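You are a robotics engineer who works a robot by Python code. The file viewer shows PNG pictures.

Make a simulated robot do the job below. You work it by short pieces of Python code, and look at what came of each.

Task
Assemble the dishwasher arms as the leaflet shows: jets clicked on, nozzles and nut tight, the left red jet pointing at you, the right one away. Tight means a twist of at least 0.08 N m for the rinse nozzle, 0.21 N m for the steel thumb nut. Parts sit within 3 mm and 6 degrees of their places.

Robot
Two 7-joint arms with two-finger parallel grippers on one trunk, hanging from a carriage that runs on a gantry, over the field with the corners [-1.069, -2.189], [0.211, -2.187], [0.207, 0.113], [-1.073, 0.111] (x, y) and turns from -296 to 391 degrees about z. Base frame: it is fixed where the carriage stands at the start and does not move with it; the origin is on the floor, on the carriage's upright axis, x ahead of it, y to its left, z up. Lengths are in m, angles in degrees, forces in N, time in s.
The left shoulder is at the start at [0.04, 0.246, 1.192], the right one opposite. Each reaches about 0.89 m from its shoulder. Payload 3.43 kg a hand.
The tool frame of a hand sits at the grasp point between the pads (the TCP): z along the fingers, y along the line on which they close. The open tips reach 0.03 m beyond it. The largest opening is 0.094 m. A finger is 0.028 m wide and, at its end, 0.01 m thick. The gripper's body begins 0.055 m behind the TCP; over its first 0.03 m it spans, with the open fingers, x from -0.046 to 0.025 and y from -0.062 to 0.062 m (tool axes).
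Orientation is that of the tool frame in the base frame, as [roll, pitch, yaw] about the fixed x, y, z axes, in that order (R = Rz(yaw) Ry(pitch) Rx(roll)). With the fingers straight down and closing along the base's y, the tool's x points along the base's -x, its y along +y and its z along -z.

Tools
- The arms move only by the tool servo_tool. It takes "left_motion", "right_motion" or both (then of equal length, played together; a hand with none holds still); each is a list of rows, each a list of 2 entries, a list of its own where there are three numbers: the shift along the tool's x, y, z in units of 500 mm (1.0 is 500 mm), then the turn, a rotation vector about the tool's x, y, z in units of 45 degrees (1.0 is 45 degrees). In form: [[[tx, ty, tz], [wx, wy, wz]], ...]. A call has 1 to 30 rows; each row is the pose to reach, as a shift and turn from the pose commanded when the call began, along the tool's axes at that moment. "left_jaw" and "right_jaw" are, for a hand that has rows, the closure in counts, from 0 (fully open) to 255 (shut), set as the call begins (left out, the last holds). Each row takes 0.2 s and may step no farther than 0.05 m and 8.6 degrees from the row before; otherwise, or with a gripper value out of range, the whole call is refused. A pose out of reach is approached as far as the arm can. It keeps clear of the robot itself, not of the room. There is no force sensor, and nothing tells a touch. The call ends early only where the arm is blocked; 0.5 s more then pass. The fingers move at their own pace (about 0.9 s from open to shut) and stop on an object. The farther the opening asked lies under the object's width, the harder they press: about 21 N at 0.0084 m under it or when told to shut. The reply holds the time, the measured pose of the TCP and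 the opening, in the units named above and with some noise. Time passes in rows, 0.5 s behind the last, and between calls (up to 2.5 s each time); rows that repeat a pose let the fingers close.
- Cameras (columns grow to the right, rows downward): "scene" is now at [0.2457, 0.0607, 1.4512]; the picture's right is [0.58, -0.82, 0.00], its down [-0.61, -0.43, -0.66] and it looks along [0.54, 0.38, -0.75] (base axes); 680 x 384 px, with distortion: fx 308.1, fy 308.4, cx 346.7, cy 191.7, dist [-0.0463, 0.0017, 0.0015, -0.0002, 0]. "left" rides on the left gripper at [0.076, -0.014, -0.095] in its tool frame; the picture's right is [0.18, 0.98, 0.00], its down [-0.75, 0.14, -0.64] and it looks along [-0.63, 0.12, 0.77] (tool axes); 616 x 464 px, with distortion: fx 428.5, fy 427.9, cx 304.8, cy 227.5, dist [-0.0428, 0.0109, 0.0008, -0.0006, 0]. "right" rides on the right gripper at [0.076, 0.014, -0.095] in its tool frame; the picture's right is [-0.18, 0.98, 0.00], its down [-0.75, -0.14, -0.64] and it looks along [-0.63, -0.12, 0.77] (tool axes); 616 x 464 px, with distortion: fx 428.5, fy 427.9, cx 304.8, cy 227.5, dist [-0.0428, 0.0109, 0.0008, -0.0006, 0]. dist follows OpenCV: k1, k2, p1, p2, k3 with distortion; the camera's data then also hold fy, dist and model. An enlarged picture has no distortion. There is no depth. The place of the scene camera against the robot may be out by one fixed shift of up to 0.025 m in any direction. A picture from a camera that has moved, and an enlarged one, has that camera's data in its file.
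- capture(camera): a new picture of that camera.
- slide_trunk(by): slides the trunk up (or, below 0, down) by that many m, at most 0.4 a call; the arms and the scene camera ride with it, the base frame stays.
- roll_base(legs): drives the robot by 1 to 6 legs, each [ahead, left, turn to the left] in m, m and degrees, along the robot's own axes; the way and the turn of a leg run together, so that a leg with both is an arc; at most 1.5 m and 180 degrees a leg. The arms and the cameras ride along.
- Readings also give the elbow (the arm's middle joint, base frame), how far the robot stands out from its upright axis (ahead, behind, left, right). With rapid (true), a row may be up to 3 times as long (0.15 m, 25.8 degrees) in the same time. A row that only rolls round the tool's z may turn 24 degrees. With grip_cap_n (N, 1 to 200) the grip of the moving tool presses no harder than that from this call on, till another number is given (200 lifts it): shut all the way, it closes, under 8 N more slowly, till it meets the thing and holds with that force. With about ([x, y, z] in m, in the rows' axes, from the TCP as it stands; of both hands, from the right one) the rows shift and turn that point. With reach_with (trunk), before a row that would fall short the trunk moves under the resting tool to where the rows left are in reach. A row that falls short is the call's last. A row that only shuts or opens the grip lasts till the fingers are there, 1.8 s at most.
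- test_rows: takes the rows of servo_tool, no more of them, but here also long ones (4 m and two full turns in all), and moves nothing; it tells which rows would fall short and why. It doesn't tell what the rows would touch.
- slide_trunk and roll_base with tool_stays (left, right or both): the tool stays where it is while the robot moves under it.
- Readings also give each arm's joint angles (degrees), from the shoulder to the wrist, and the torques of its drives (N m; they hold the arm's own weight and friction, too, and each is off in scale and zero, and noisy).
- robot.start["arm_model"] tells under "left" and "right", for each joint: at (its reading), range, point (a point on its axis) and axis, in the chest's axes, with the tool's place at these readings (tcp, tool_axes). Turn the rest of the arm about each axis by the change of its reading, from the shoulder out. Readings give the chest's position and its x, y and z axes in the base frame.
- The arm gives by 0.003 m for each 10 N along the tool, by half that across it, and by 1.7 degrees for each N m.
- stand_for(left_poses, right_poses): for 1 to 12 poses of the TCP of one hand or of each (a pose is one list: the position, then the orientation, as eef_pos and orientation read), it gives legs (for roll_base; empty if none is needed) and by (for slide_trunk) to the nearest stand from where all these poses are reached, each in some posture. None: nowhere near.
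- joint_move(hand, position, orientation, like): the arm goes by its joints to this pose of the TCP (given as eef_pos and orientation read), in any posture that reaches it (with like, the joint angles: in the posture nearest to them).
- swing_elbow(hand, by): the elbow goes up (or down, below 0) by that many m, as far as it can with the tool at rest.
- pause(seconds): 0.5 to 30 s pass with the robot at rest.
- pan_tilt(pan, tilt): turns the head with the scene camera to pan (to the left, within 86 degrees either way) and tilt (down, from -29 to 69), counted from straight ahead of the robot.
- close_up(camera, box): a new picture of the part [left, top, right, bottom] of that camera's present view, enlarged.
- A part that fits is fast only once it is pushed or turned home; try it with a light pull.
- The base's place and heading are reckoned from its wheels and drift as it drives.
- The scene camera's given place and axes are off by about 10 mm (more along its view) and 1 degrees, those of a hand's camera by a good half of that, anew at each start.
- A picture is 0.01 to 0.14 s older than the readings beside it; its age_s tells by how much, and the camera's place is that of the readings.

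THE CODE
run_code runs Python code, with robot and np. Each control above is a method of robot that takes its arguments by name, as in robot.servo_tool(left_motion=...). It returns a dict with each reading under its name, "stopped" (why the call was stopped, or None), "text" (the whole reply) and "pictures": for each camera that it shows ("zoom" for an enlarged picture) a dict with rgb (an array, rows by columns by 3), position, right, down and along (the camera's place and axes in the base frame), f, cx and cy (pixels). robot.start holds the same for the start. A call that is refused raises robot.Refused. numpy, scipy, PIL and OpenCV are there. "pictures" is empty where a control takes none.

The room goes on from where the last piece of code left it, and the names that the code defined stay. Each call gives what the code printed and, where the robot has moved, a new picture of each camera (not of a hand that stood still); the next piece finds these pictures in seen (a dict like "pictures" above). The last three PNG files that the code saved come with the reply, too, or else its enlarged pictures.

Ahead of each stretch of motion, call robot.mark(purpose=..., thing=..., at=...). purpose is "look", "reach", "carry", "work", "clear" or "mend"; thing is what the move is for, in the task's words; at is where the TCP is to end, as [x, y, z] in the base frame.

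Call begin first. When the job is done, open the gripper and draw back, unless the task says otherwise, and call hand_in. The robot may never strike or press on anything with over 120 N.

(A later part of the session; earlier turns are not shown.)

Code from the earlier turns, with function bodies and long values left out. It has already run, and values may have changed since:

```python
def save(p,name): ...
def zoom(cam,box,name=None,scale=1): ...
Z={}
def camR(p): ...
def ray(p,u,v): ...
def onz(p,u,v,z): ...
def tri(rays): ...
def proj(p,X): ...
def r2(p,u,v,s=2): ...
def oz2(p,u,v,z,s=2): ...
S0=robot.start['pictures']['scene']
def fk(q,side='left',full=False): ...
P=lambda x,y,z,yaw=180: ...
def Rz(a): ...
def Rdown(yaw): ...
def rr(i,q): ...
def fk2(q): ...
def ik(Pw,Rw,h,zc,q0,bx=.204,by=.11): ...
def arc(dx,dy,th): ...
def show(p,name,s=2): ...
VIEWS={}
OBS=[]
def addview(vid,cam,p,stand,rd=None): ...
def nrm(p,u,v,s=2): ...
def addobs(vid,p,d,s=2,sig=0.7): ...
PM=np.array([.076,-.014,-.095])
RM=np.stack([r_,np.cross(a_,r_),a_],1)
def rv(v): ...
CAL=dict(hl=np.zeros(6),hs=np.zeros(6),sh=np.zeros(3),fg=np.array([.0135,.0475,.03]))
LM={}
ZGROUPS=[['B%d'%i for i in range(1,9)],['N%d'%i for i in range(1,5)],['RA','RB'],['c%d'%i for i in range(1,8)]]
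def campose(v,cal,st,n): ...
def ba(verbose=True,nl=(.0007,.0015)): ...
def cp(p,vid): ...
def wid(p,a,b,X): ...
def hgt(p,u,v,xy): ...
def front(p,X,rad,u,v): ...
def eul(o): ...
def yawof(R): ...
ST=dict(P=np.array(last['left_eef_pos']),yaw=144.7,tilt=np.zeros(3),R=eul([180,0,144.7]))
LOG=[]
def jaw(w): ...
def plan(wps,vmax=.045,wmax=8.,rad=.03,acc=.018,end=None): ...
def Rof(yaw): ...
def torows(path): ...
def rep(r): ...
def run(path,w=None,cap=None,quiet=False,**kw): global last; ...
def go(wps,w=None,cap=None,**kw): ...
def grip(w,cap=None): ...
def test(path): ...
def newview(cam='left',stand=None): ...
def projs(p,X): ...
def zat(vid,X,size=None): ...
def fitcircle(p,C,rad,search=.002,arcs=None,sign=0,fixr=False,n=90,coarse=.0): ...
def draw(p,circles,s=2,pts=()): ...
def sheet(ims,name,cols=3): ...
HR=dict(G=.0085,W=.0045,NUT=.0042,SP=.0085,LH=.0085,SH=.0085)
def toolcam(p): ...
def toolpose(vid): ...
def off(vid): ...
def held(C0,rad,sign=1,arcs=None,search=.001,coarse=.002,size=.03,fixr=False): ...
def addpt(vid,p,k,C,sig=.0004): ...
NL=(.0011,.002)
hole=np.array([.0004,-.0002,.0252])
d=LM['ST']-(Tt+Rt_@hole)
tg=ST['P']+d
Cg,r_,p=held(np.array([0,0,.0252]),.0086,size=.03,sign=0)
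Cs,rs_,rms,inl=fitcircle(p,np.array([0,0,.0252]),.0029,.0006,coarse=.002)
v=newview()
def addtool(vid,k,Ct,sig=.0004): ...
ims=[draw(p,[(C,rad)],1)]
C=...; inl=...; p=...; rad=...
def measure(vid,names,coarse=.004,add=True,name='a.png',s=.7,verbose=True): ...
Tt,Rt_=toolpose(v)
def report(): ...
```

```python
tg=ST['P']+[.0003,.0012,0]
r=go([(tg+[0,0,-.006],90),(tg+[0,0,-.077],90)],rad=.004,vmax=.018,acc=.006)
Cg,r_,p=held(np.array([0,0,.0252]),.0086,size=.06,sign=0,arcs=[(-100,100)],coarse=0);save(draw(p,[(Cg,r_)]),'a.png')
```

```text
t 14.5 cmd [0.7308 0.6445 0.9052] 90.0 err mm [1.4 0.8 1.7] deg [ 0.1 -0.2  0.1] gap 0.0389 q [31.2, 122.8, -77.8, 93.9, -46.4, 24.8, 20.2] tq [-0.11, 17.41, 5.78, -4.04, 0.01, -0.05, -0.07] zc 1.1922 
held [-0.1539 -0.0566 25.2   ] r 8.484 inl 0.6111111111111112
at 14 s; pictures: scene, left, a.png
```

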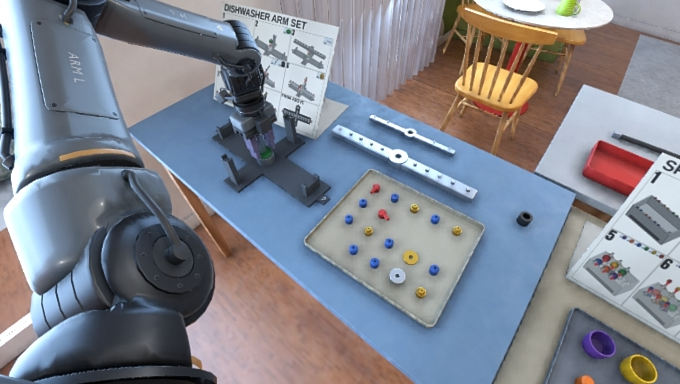

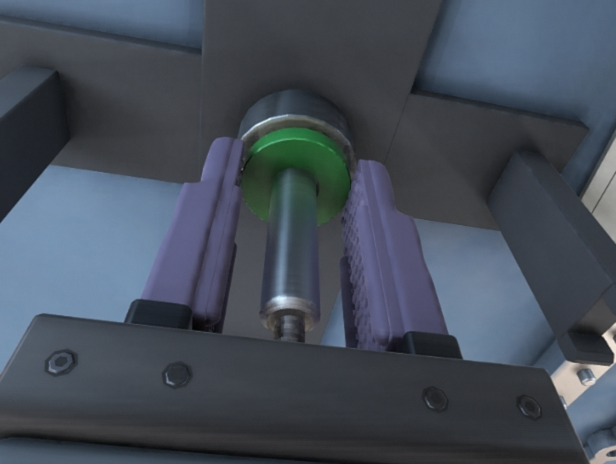

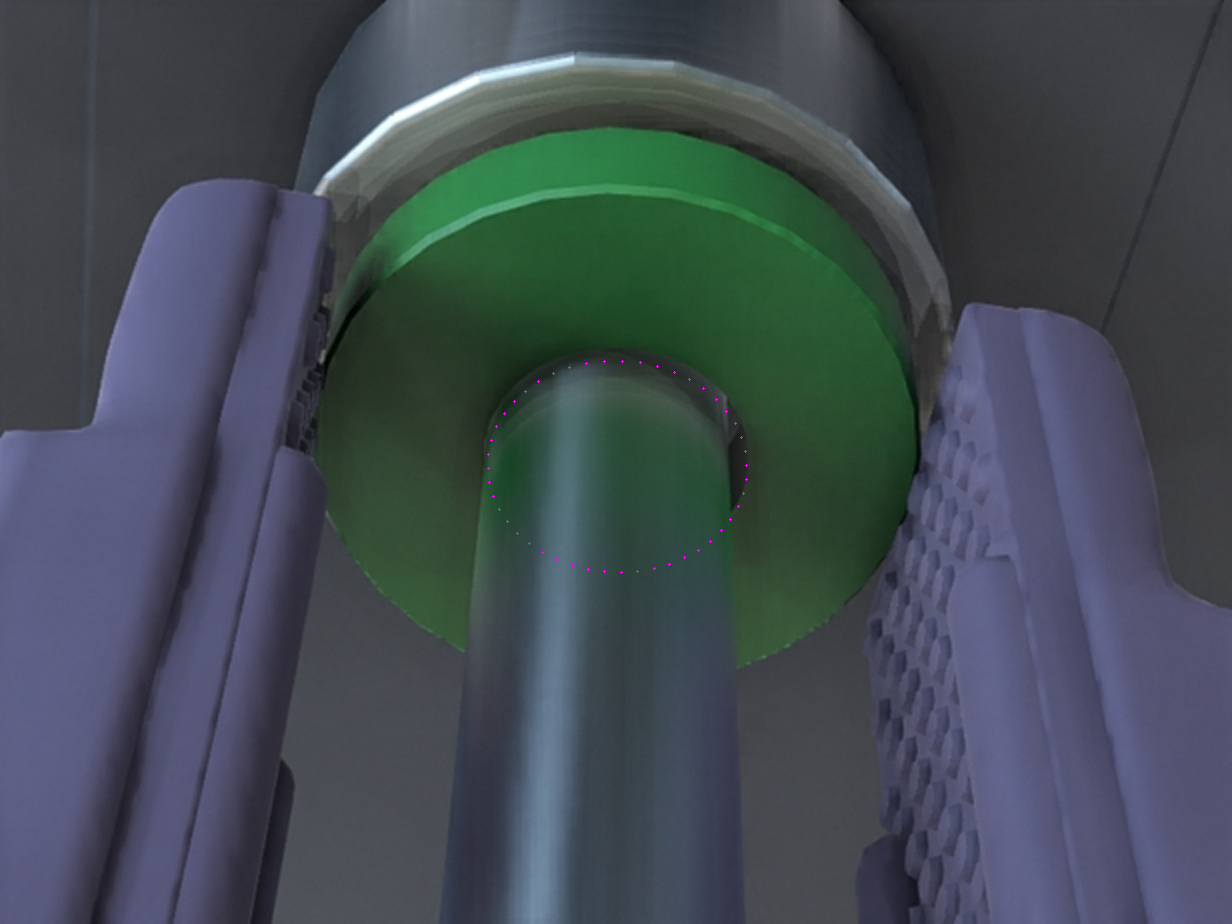

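```python
s0f=cp(S0,'s0');s1f=cp(robot.capture(camera='scene')['pictures']['scene'],'s1')
print('leaf TR',tri([ray(s0f,344.5,17.5),ray(s1f,339,28.5)]),'BR',oz2(cp(Z['s2'],'s1'),998,246,.840),'BL',onz(s1f,213,97,.84),'foot',oz2(cp(Z['s2'],'s1'),1231,13,.84))
robot.mark(purpose='clear',thing='green ring',at=[.731,.644,1.0])
r=grip(.066)
robot.mark(purpose='reach',thing='long arm',at=[.951,.365,.875])
x,y=ST['P'][:2]
r=go([((x,y,1.03),90),((.86,.42,1.02),92),((.951,.365,.945),92.9)],rad=[.035,.07])
v=newview();measure(v,['LH','Q5','Q4','Q3','SH','N3','B5','N2','B4','SP'])
```

```text
leaf TR (array([1.0106, 0.6134, 1.1098]), [np.float64(0.0015318384885755446), np.float64(0.0015318384885754733)]) BR [0.88   0.6041 0.84  ] BL [0.821  1.0345 0.84  ] foot [1.069  0.6331 0.84  ]
t 15.2 cmd [0.7308 0.6445 0.9052] 90.0 err mm [1.5 0.8 1.7] deg [ 0.1 -0.2  0.1] gap 0.0658 q [31.2, 122.8, -77.9, 94.0, -46.4, 24.8, 20.2] tq [0.18, 17.76, 5.93, -3.59, -0.13, 0.08, -0.02] zc 1.1922 
t 19.0 cmd [0.951 0.365 0.945] 92.9 err mm [-1.6 -0.5  0.7] deg [-0.   0.1  0.2] gap 0.0658 q [-44.7, 126.9, 5.9, 72.3, -53.0, 36.9, 50.7] tq [16.46, 11.53, 4.85, -5.3, -0.16, -0.01, -0.01] zc 1.1918 
LH d mm [1.03 2.8  0.  ] r 8.51 inl 1.0 
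Q5 d mm [-3.3  -0.38  0.  ] r 2.78 inl 0.54 BAD
Q4 d mm [-0.06  1.03  0.  ] r 2.75 inl 0.87 
Q3 d mm [-1.9   3.95  0.  ] r 2.81 inl 0.53 BAD
SH d mm [-1.59  1.21  0.  ] r 8.62 inl 1.0 
N3 d mm [-1.05 -2.74  0.  ] r 1.41 inl 0.7 BAD
B5 d mm [ 0.42 -2.08  0.  ] r 2.85 inl 0.54 BAD
N2 d mm [0.02 1.26 0.  ] r 1.56 inl 1.0 
B4 d mm [-0.16  1.15  0.  ] r 3.02 inl 1.0 
SP d mm [-4.05 -3.29  0.  ] r 8.41 inl 0.51 BAD
at 19 s; pictures: scene, left, a.png
```

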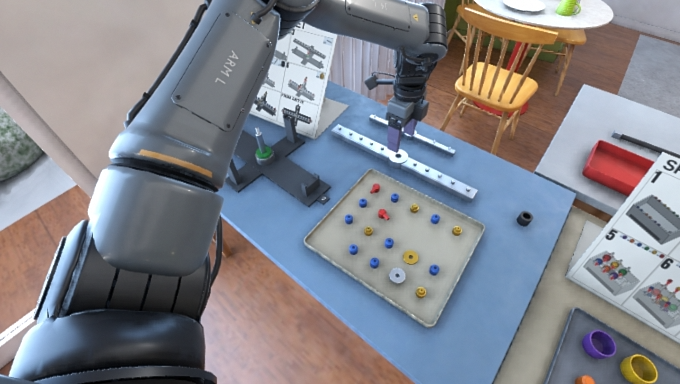

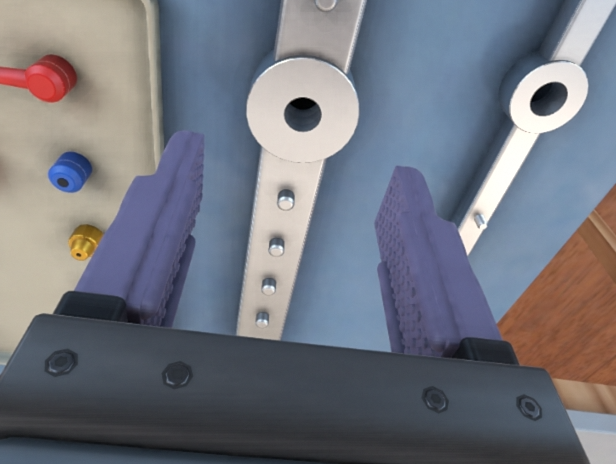

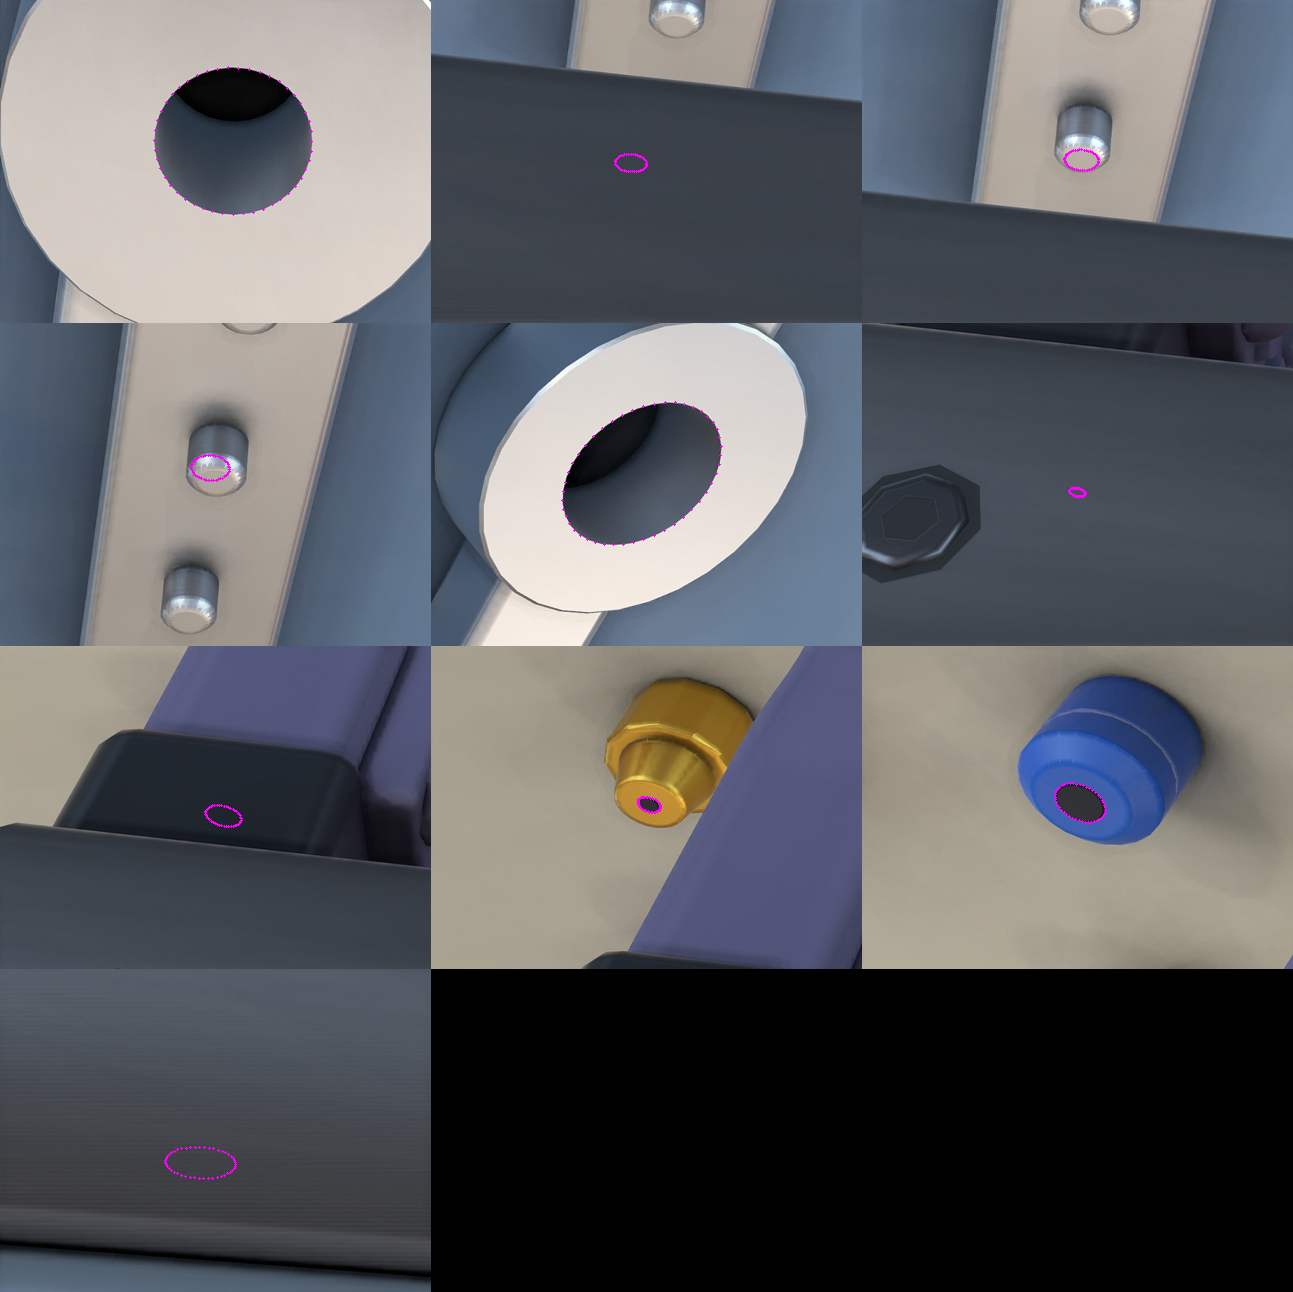

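```python
def visible(vid,X,m=.003,hold=0):
    Tt,Rt_=toolpose(vid);Xt=Rt_.T@(X-Tt);c=PM+RM@CAL['hl'][:3];g=VIEWS[vid]['rd']['left_finger_gap']/2
    pts=c+(Xt-c)*np.linspace(0.05,1,400)[:,None];x,y,z=pts.T;y=np.abs(y)
    th=np.where(z>.012,.011,.02)
    f=(np.abs(x)<.014+m)&(y>g-m-.002)&(y<g+th+m)&(z<.03+m)
    b=(z<-.05+m)&(x<.026+m)&(y<.08)
    h=(np.hypot(x,y)<hold+m)&(z>.015)&(z<.04) if hold else False
    if (f|b|h).any(): return False
    pf=cp(VIEWS[vid]['full'],vid); 
    if (X-pf['position'])@pf['along']<.02: return False
    u=proj(pf,X); return 12<u[0]<604 and 12<u[1]<450
sd=ba(nl=NL);o=off(v)
for k in ['LH','SH','P5','Q5']:print(k,LM[k],sd[k])
ax=LM['P5']-LM['Q5'];yawL=np.degrees(np.arctan2(ax[1],ax[0]));print(yawL,(LM['P5']+LM['Q5'])/2)
tg=LM['LH']+[0,0,.03-.017]-o
r=go([(tg,yawL-.15)])
v=newview();measure(v,[k for k in HR if k in LM and k not in('G',) and visible(v,LM[k])],name=None)
sd=ba(nl=NL,verbose=False);o=off(v);Tt,Rt_=toolpose(v);print('hub in tool',Rt_.T@(LM['LH']-Tt),LM['LH'])
```

```text
rms 0.39892256563610207 hl [ 0.003  -0.0057 -0.0126 -0.0097  0.0002 -0.0001] sd [0.0003 0.0004 0.0012 0.0016 0.0017 0.0015] 
hs [ 0.0018  0.0041  0.0079 -0.0073 -0.0138  0.0074] [ 0.0023 -0.0008 -0.0088] fg [0.0137 0.0481 0.03  ] stands {0: array([-0.0008, -0.0002, -0.001 ])} cam in tool [ 0.0888 -0.0133 -0.1011]
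finger res [ 0.1557  0.069  -0.0023 -0.5331 -0.2499  0.0445 -0.2097  0.7498 -0.486   0.1536 -0.5166 -0.1838]
tip off mm [-2.04 -1.21  0.  ] deg [0.15 0.   0.18]
LH [0.9507 0.3662 0.8636] [0.0007 0.0008 0.0012]
SH [1.0624 0.3984 0.8555] [0.001  0.0009 0.0013]
P5 [0.9411 0.5608 0.8671] [0.0008 0.0009 0.0012]
Q5 [0.9613 0.1714 0.8671] [0.0009 0.0009 0.0012]
92.97037929639312 [0.9512 0.3661 0.8671]
t 20.3 cmd [0.9528 0.3674 0.8766] 92.8 err mm [-0.1 -0.   1.2] deg [-0.   0.1  0.3] gap 0.0658 q [-55.5, 125.3, 9.6, 69.7, -45.8, 34.1, 53.3] tq [16.99, 8.92, 4.36, -5.09, -0.16, -0.02, 0.01] zc 1.1918 
LH d mm [ 0.19 -0.52  0.  ] r 8.67 inl 1.0 
P1 d mm [-0.61 -0.91  0.  ] r 3.15 inl 0.81 BAD
tip off mm [-1.49  0.54  0.46] deg [ 0.18 -0.07  0.24]
hub in tool [-0.0017 -0.0006  0.0134] [0.9507 0.3662 0.8637]
at 20 s; pictures: scene, left, 134_zoom.png, 135_zoom.png
```

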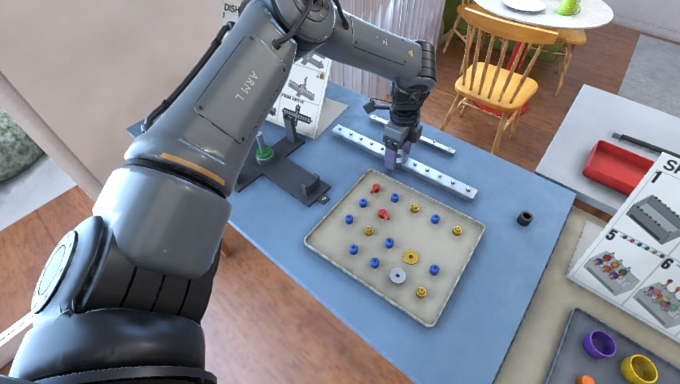

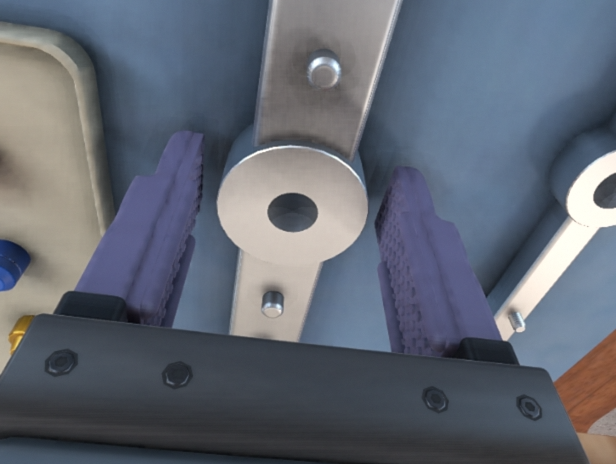

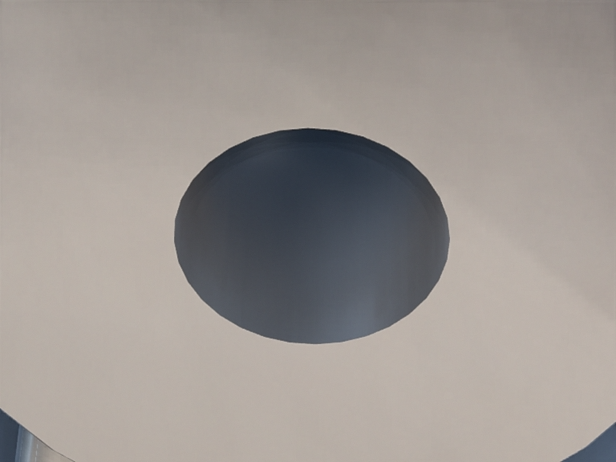

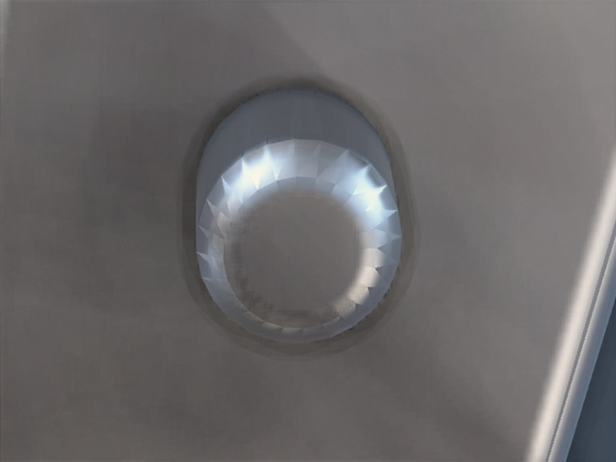

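```python
tg=ST['P']+[-.0004,-.0015,0]
r=run([(tg,ST['yaw'])]*4,w=.035)
Ch,r_,p=held(np.array([0,0,.0134]),.0086,size=.04,sign=0)
pre=toolcam(zoom('left',[200,0,420,345]))
robot.mark(purpose='carry',thing='long arm onto the spindle',at=[.730,.644,.915])
x,y=ST['P'][:2]
r=go([((x,y,.96),92.8),((.80,.40,1.03),91),((.731,.53,1.035),90.1),((.730,.640,1.035),90.1)],rad=[.05,.06,.05],vmax=.04)
Ch2,r_,p=held(np.array([0,0,.0134]),.0086,size=.04,sign=0)
post=toolcam(zoom('left',[200,0,420,345]))
sheet([pre['rgb'],post['rgb']],'a.png')
```

```text
t 21.1 cmd [0.9524 0.3659 0.8766] 92.8 err mm [-1.  -0.   1.3] deg [-0.   0.1  0.3] gap 0.0518 q [-55.5, 125.3, 9.7, 69.8, -45.9, 34.0, 53.5] tq [16.67, 9.57, 4.76, -5.03, 0.05, 0.08, -0.08] zc 1.1918 
held [ 0.2949 -0.2269 13.4   ] r 8.615 inl 1.0
t 24.6 cmd [0.73  0.64  1.035] 90.1 err mm [-0.6 -0.3  1. ] deg [-0.1 -0.  -0.1] gap 0.0518 q [28.9, 134.2, -64.5, 94.6, -60.1, 35.5, 15.3] tq [-0.62, 19.17, 7.79, -5.96, -0.13, -0.06, 0.01] zc 1.1926 
held [ 0.3578 -0.227  13.4   ] r 8.617 inl 1.0
at 25 s; pictures: scene, left, a.png
```

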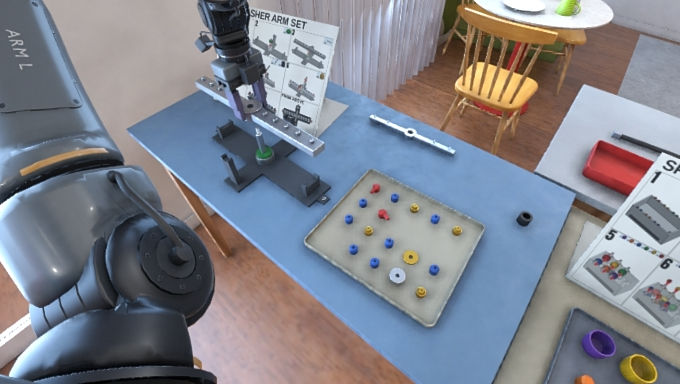

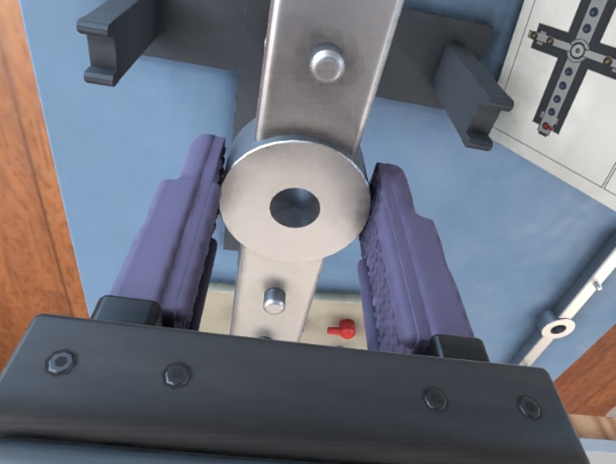

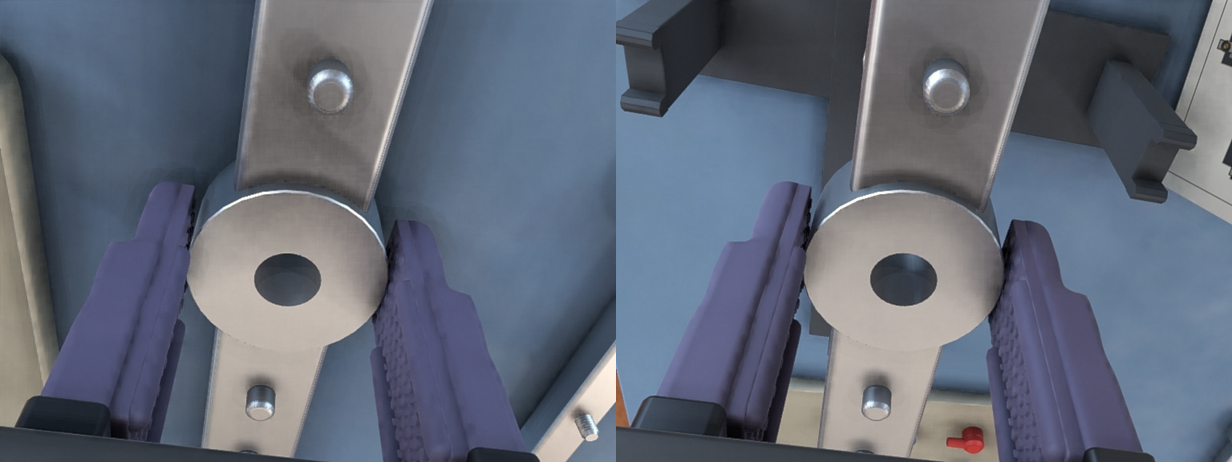

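```python
addobs('l4',Z['k3'],dict(c9=(594,73),F1=(856,109),F2=(964,141),F3=(922,704)))
addobs('l5',Z['k5'],dict(c9=(799,233),F1=(1011,267),F2=(1101,301),F3=(1057,724),c8=(70,547)))
ZGROUPS[3]+=['c8','c9']
v=newview()
Z['k6']=cp(zoom('left',[420,0,616,148],'a.png',2),v)
Z['k7']=cp(zoom('left',[70,0,266,148],'b.png',2),v)
```

```text
at 25 s; pictures: a.png, b.png
```

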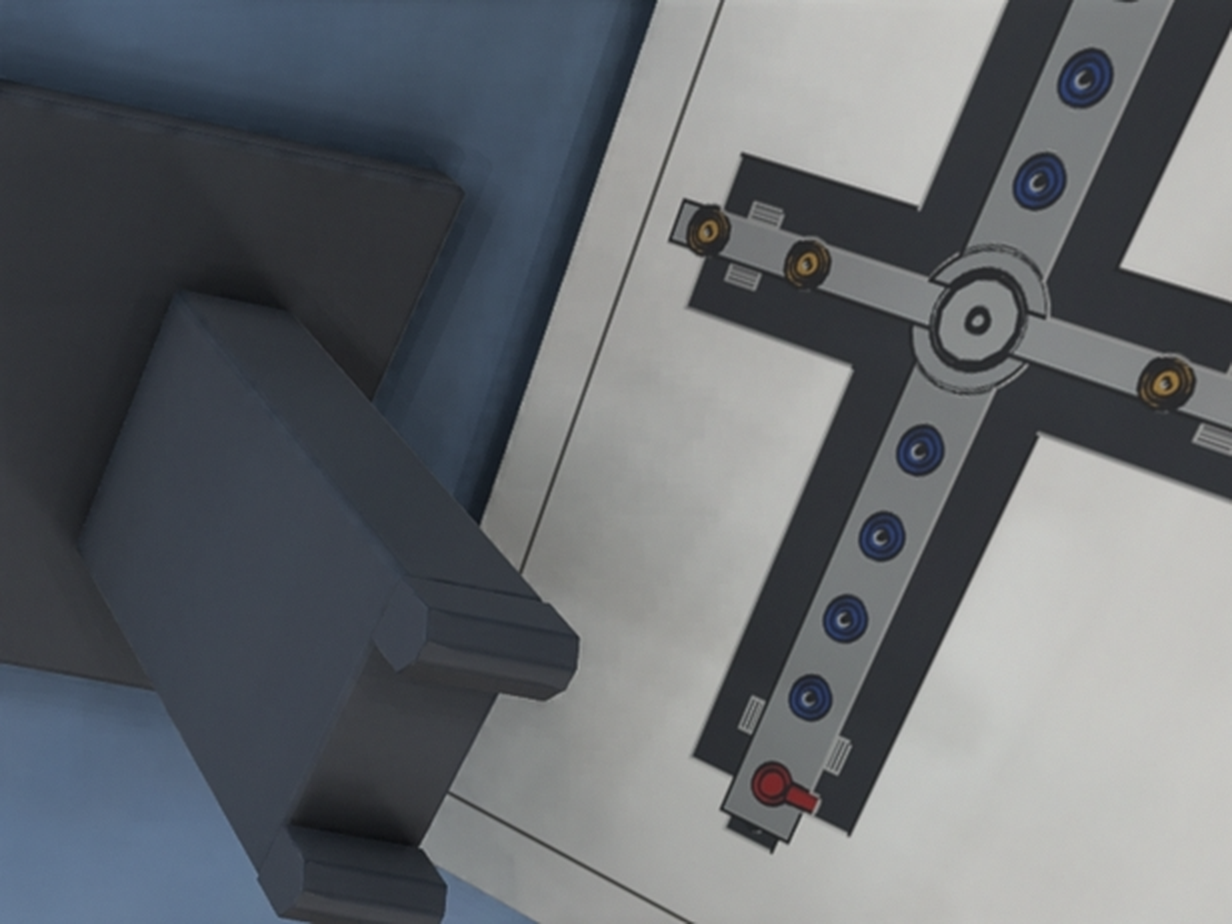

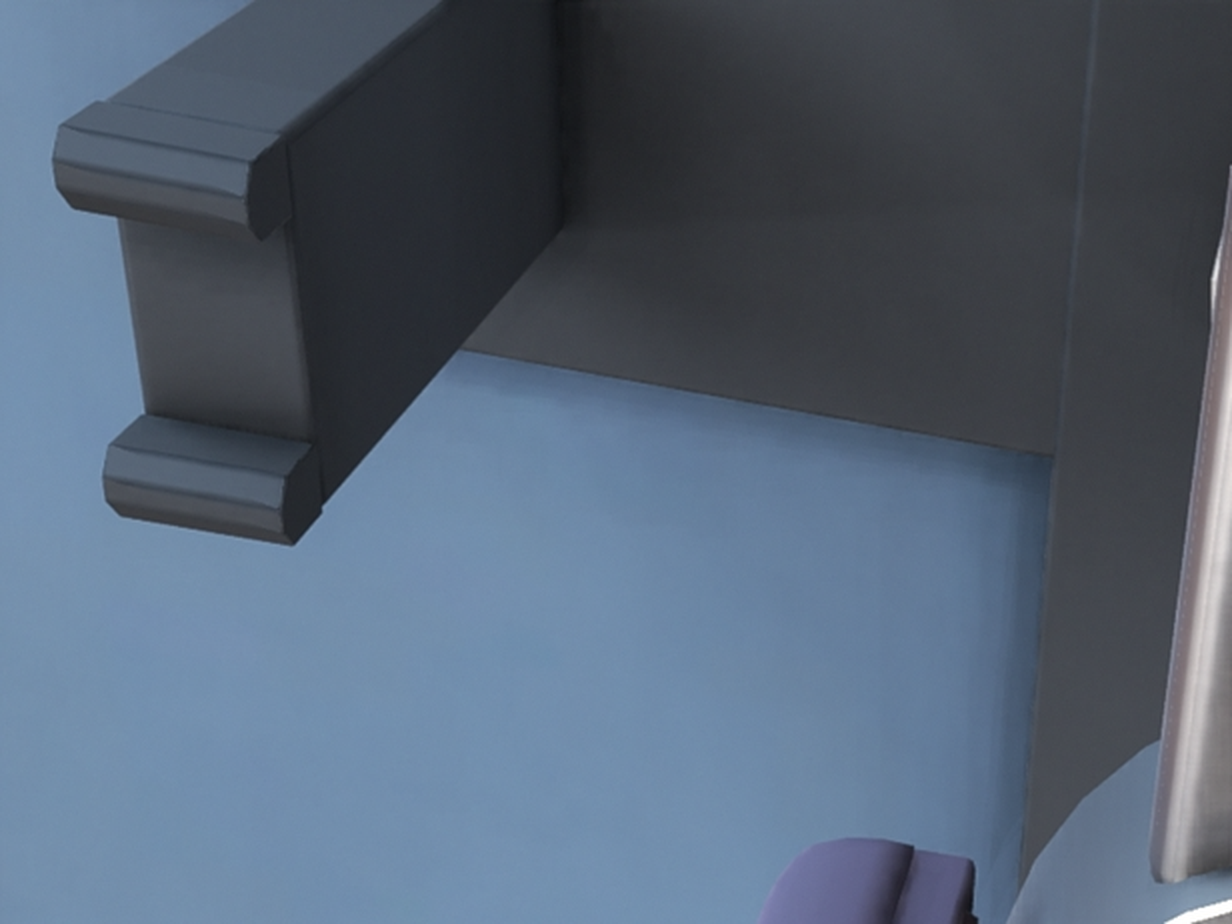

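```python
addobs(v,Z['k6'],dict(c9=(464,194),F1=(708,231),F2=(807,264),F3=(771,783),E3=(289,825)))
addobs(v,Z['k7'],dict(c3=(1053,455),E1=(313,441),E2=(293,546)))
addobs('l5',Z['k4'],dict(E1=(374,632),E2=(352,740)));addobs('l5',Z['k5'],dict(E3=(676,804)));addobs('l4',Z['k3'],dict(E3=(420,731)))
measure(v,['SH'],name=None)
sd=ba(nl=NL);o=off(v);Tt,Rt_=toolpose(v)
for k in ['ST','SB','E1','E3','F1','F3','c9','c8','c3']:print(k,LM[k])
hole=np.array([.00035,-.0002,.0134])
d=LM['ST']+[0,0,.008]-(Tt+Rt_@hole);print(d)
tg=ST['P']+d+[0,.0005,0]
r=go([(tg+[0,0,.03],90.3),(tg,90.3)],rad=.012,vmax=.025,acc=.01)
Ch2,r_,p=held(np.array([0,0,.0134]),.0086,size=.03,sign=0)
Cs,rs_,rms,inl=fitcircle(p,np.array([0,0,.0214]),.003,.0005,coarse=.002);print(Cs,rs_,inl)
save(draw(p,[(Ch2,r_),(Cs,rs_)],1),'a.png')
```

```text
SH d mm [1.56 1.04 0.  ] r 8.61 inl 0.97 
rms 0.39034734117009057 hl [ 0.0032 -0.0057 -0.0126 -0.0099 -0.0005  0.0002] sd [0.0003 0.0004 0.0012 0.0015 0.0016 0.0014] 
hs [ 0.0019  0.0039  0.0079 -0.0074 -0.0133  0.0077] [ 0.002  -0.0006 -0.0088] fg [0.0137 0.0481 0.03  ] stands {0: array([-0.0008, -0.    , -0.0009])} cam in tool [ 0.0888 -0.0132 -0.101 ]
finger res [ 0.0932  0.1708  0.034  -0.4449 -0.2693 -0.0711 -0.1732  0.6755 -0.5351  0.1641 -0.5799 -0.1879]
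tip off mm [-1.48  0.34  1.72] deg [-0.09  0.14 -0.02]
ST [0.7299 0.6439 0.9573]
SB [0.7299 0.6439 0.8691]
E1 [0.6358 0.634  0.9223]
E3 [0.8243 0.6346 0.9232]
F1 [0.872  0.6771 0.8561]
F3 [0.8942 0.6311 0.8826]
c9 [0.8497 0.6739 0.8465]
c8 [0.7702 0.6144 0.8465]
c3 [0.6898 0.6142 0.8464]
[ 0.0015  0.0032 -0.058 ]
t 25.8 cmd [0.7315 0.6437 0.977 ] 90.3 err mm [-0.7 -0.7 -0.7] deg [-0.1 -0.  -0.3] gap 0.0518 q [31.6, 128.8, -70.6, 94.7, -55.4, 29.8, 17.1] tq [0.57, 19.62, 7.5, -5.26, -0.07, -0.02, 0.0] zc 1.1926 
held [ 0.3528 -0.2067 13.4   ] r 8.617 inl 1.0
[-0.0007  0.0002  0.0214] 0.0030165349695054746 1.0
at 26 s; pictures: scene, left, a.png
```

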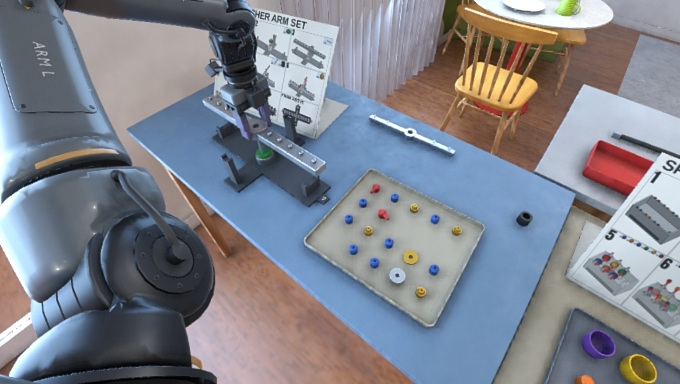

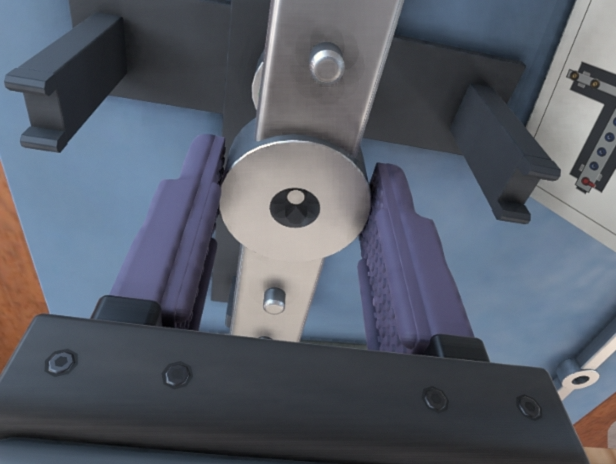

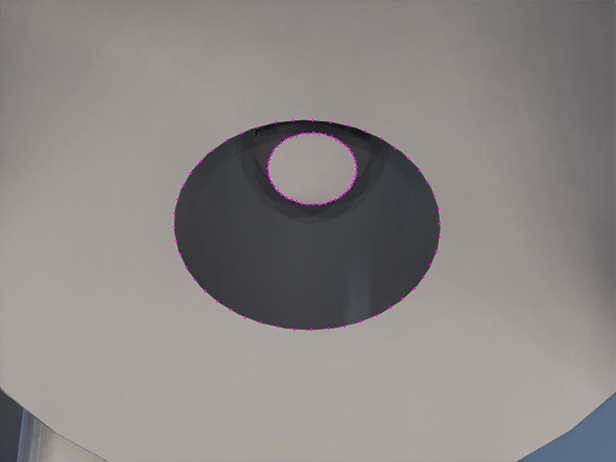

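```python
tg=ST['P']+[-.0004,0,-.0627]
r=go([(tg,90.35)],vmax=.016,acc=.006,end=.004)
Ch2,r_,p=held(np.array([0,0,.0134]),.0086,size=.03,sign=0,arcs=[(-90,90)],coarse=0)
zoom('scene',[200,100,350,215],'a.png',2)
```

```text
t 27.5 cmd [0.7311 0.6437 0.9143] 90.3 err mm [-0.6  1.3  2.4] deg [-0.1 -0.1 -0.3] gap 0.0518 q [33.8, 123.4, -77.4, 93.8, -49.9, 24.8, 18.6] tq [0.23, 16.27, 5.7, -4.16, 0.0, -0.04, -0.01] zc 1.1927 
held [ 0.3279 -0.1987 13.4   ] r 8.627 inl 1.0
at 28 s; pictures: scene, left, a.png
```

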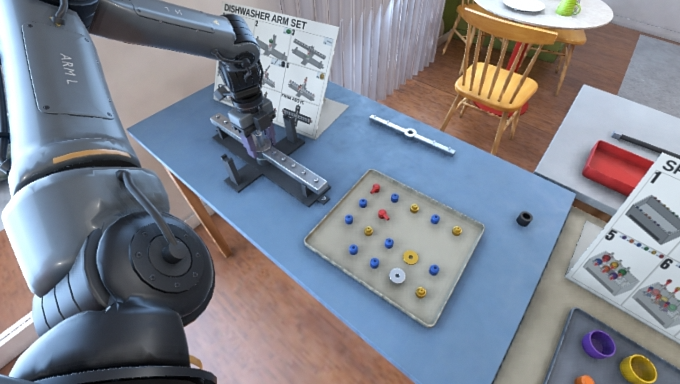

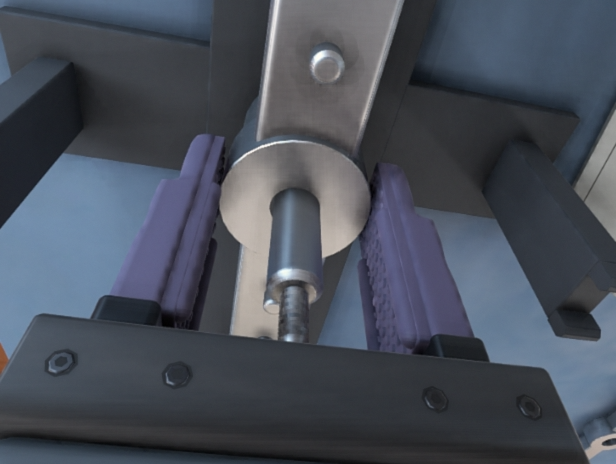

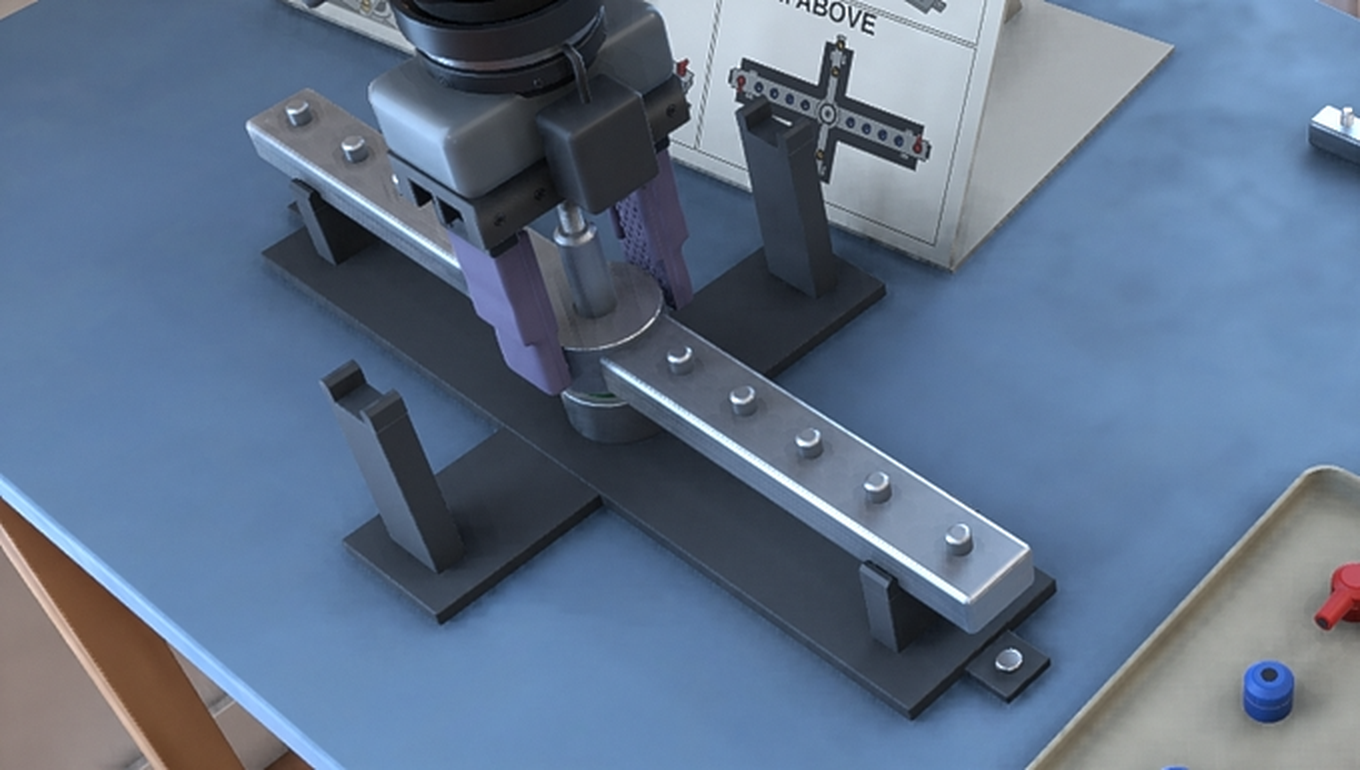

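```python
C_=lambda k,vid:cp(Z[k],vid)
tA,e=tri([r2(C_('t1','s0'),327,288),r2(C_('l4','l1'),681,247),r2(C_('t3','s1'),476,105),r2(C_('l1','l0'),552,711)]);print(tA,e,LM['RA'])
tB,e=tri([r2(C_('t1','s0'),541,523),r2(C_('l4','l1'),251,234),r2(C_('t3','s1'),576,260)]);print(tB,e,LM['RB'])
for t,k in((tA,'RA'),(tB,'RB')):
    d=t-LM[k];print(k,np.degrees(np.arctan2(d[1],d[0])),np.hypot(*d[:2]),d[2])
for k in ['P1','P2','P3','P4','P5','Q3','Q4','Q5']: print(k,np.linalg.norm((LM[k]-LM['LH'])[:2]),LM[k][2]-LM['LH'][2])
p=toolcam(zoom('left',[275,25,378,102]))
C,rad,rms,inl=fitcircle(p,np.array([.049,0,.010]),.0045,.0006,coarse=.002,arcs=[(80,280)]);print(C,rad,inl)
save(draw(p,[(C+[0,0,-.0015],.003),(C,rad),(C+[0,0,.0065],rad)]),'a.png')
x,y=ST['P'][:2]
test([((x,y,1.03),90),((.83,.35,.95),180),((.83,.35,.88),180),((.8,.4,1.0),180),((.73,.6,1.02),180),((.729,.838,1.0),180),((.729,.838,.925),180),((.729,.838,1.02),180),((.73,.6,1.02),140),((.778,.293,.95),90),((.778,.293,.88),90),((.73,.45,.98),180),((.73,.45,.925),180)])
```

```text
[0.8112 0.3494 0.8551] [np.float64(4.88048109347575e-05), np.float64(0.000111057624446898), np.float64(0.00018261801647851666), np.float64(0.0002280988188075196)] [0.8329 0.3508 0.8605]
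[0.7736 0.273  0.8549] [np.float64(0.00020341608527204351), np.float64(0.00023417141986343312), np.float64(0.00028934038068873)] [0.7793 0.2943 0.8605]
RA -176.46397634811404 0.02179692126461086 -0.005351817948711091
RB -104.78795455429017 0.022096772744523343 -0.005561971397097132
P1 0.050257247271315766 0.0035101835919231217
P2 0.08537238202428589 0.00351660814081034
P3 0.12003904974884957 0.0035325786520643554
P4 0.15497405327176178 0.003537848324496773
P5 0.1948250251074871 0.0035350304324568427
Q3 0.11999826866849639 0.0035273642609354727
Q4 0.15517639554407558 0.003533219549002986
Q5 0.19506203842443715 0.003526026975684937
[ 0.051  -0.0004  0.01  ] 0.00461305283847999 0.7222222222222222
every row is in reach
at 28 s; pictures: scene, a.png
```

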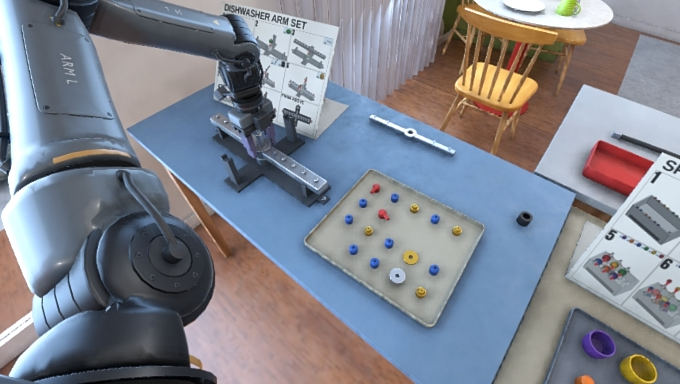

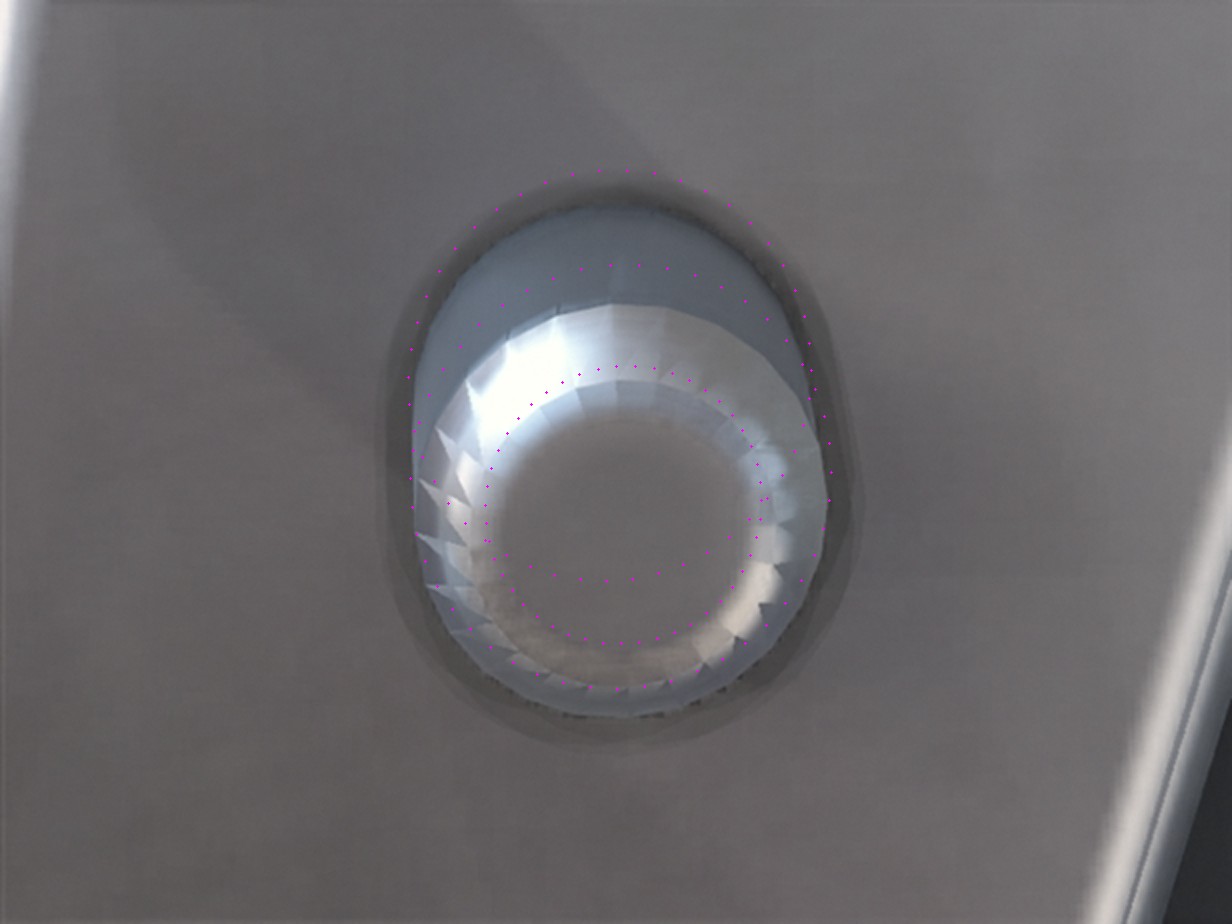

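```python
def tiny(): save(np.zeros((8,8,3)),'z.png')
# the long arm's landmarks have moved: give the old ones other names
def retire(names,suffix='_0'):
    for i,o_ in enumerate(OBS):
        if o_[1] in names: OBS[i]=(o_[0],o_[1]+suffix,o_[2],o_[3])
    for g in ZGROUPS:
        for k in names:
            if k in g: g[g.index(k)]=k+suffix
    for k in names:
        if k in LM: LM[k+suffix]=LM.pop(k)
retire(['G','LH','P1','P2','P3','P4','P5','Q3','Q4','Q5'])
robot.mark(purpose='clear',thing='long arm',at=[.731,.644,1.01])
r=grip(.063)
RA=LM['RA']
robot.mark(purpose='reach',thing='red jet for the left end',at=[float(RA[0]),float(RA[1]),.879])
x,y=ST['P'][:2]
r=go([((x,y,1.025),90.35),((.80,.44,1.01),150),((RA[0],RA[1],.96),183.5),((RA[0],RA[1],.925),183.5)],rad=[.03,.06,.03])
v=newview();measure(v,[k for k in HR if k in LM and visible(v,LM[k])],name=None)
p=zat(v,RA+[-.006,0,-.006],.04);save(p,'a.png')
```

```text
t 28.7 cmd [0.7311 0.6437 0.9143] 90.3 err mm [-0.2  0.7  0.6] deg [-0.1 -0.1 -0.3] gap 0.0625 q [33.8, 123.3, -77.5, 93.8, -49.7, 24.7, 18.7] tq [-0.29, 16.8, 6.3, -3.84, -0.04, -0.01, -0.03] zc 1.1926 
t 32.5 cmd [0.8329 0.3508 0.925 ] 183.5 err mm [-3.8  0.   1.7] deg [ 0.3 -0.1  0.1] gap 0.0625 q [-17.0, 110.4, -1.8, 102.6, -66.7, 14.7, 147.3] tq [11.05, 15.99, 7.8, -2.03, -0.03, 0.03, -0.09] zc 1.1901 
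N2 d mm [ 0.64 -0.27  0.  ] r 1.54 inl 1.0
at 32 s; pictures: scene, left, a.png
```

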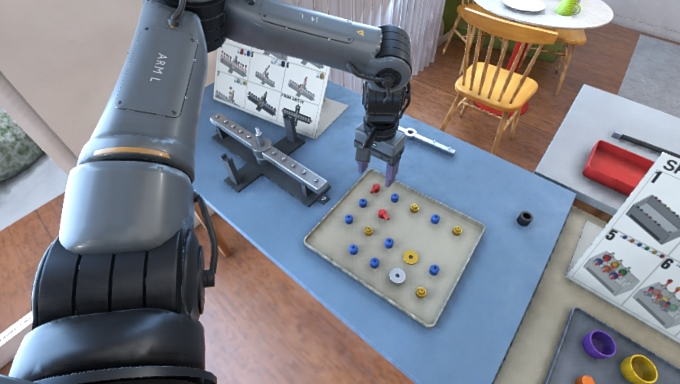

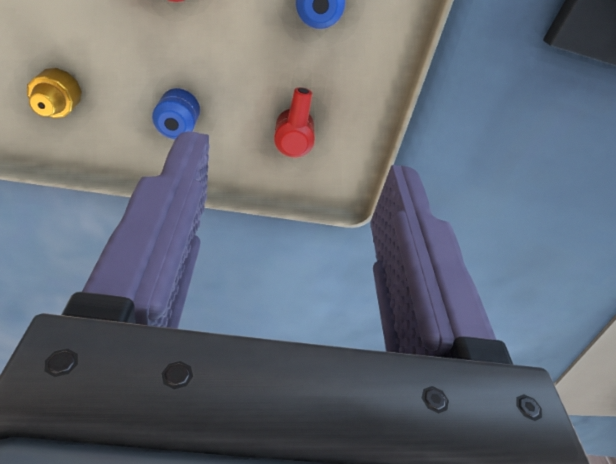

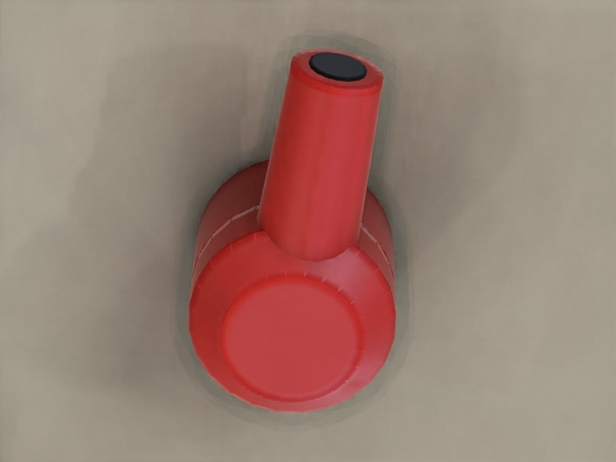

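```python
measure(v,['B4','B3'],name=None,coarse=.003)
C1,r1,_,i1=fitcircle(p,RA,.0057,.0006,coarse=.002);print(C1-RA,r1,i1)
C2,r2_,_,i2=fitcircle(p,C1-[0,0,.003],.0089,.0008,arcs=[(-100,110)]);print(C2-RA,r2_,i2)
save(draw(p,[(C1,r1),(C2,r2_)]),'a.png')
pb=zat(v,LM['B4']-[0,0,.007],.03);Cb=fitcircle(pb,LM['B4'],.003,.001,coarse=.002,sign=1)[0]
save(draw(pb,[(Cb,.003),(Cb-[0,0,.0003],.0057),(Cb-[0,0,.0033],.0089),(Cb-[0,0,.0175],.0089)]),'b.png')
```

```text
B4 d mm [ 0.67 -0.21  0.  ] r 3.01 inl 1.0 
B3 d mm [ 0.61 -0.    0.  ] r 2.97 inl 0.78 BAD
[0.0015 0.0001 0.    ] 0.005719575783817435 0.7777777777777778
[ 0.001  0.    -0.003] 0.008967593356038901 1.0
at 32 s; pictures: a.png, b.png
```

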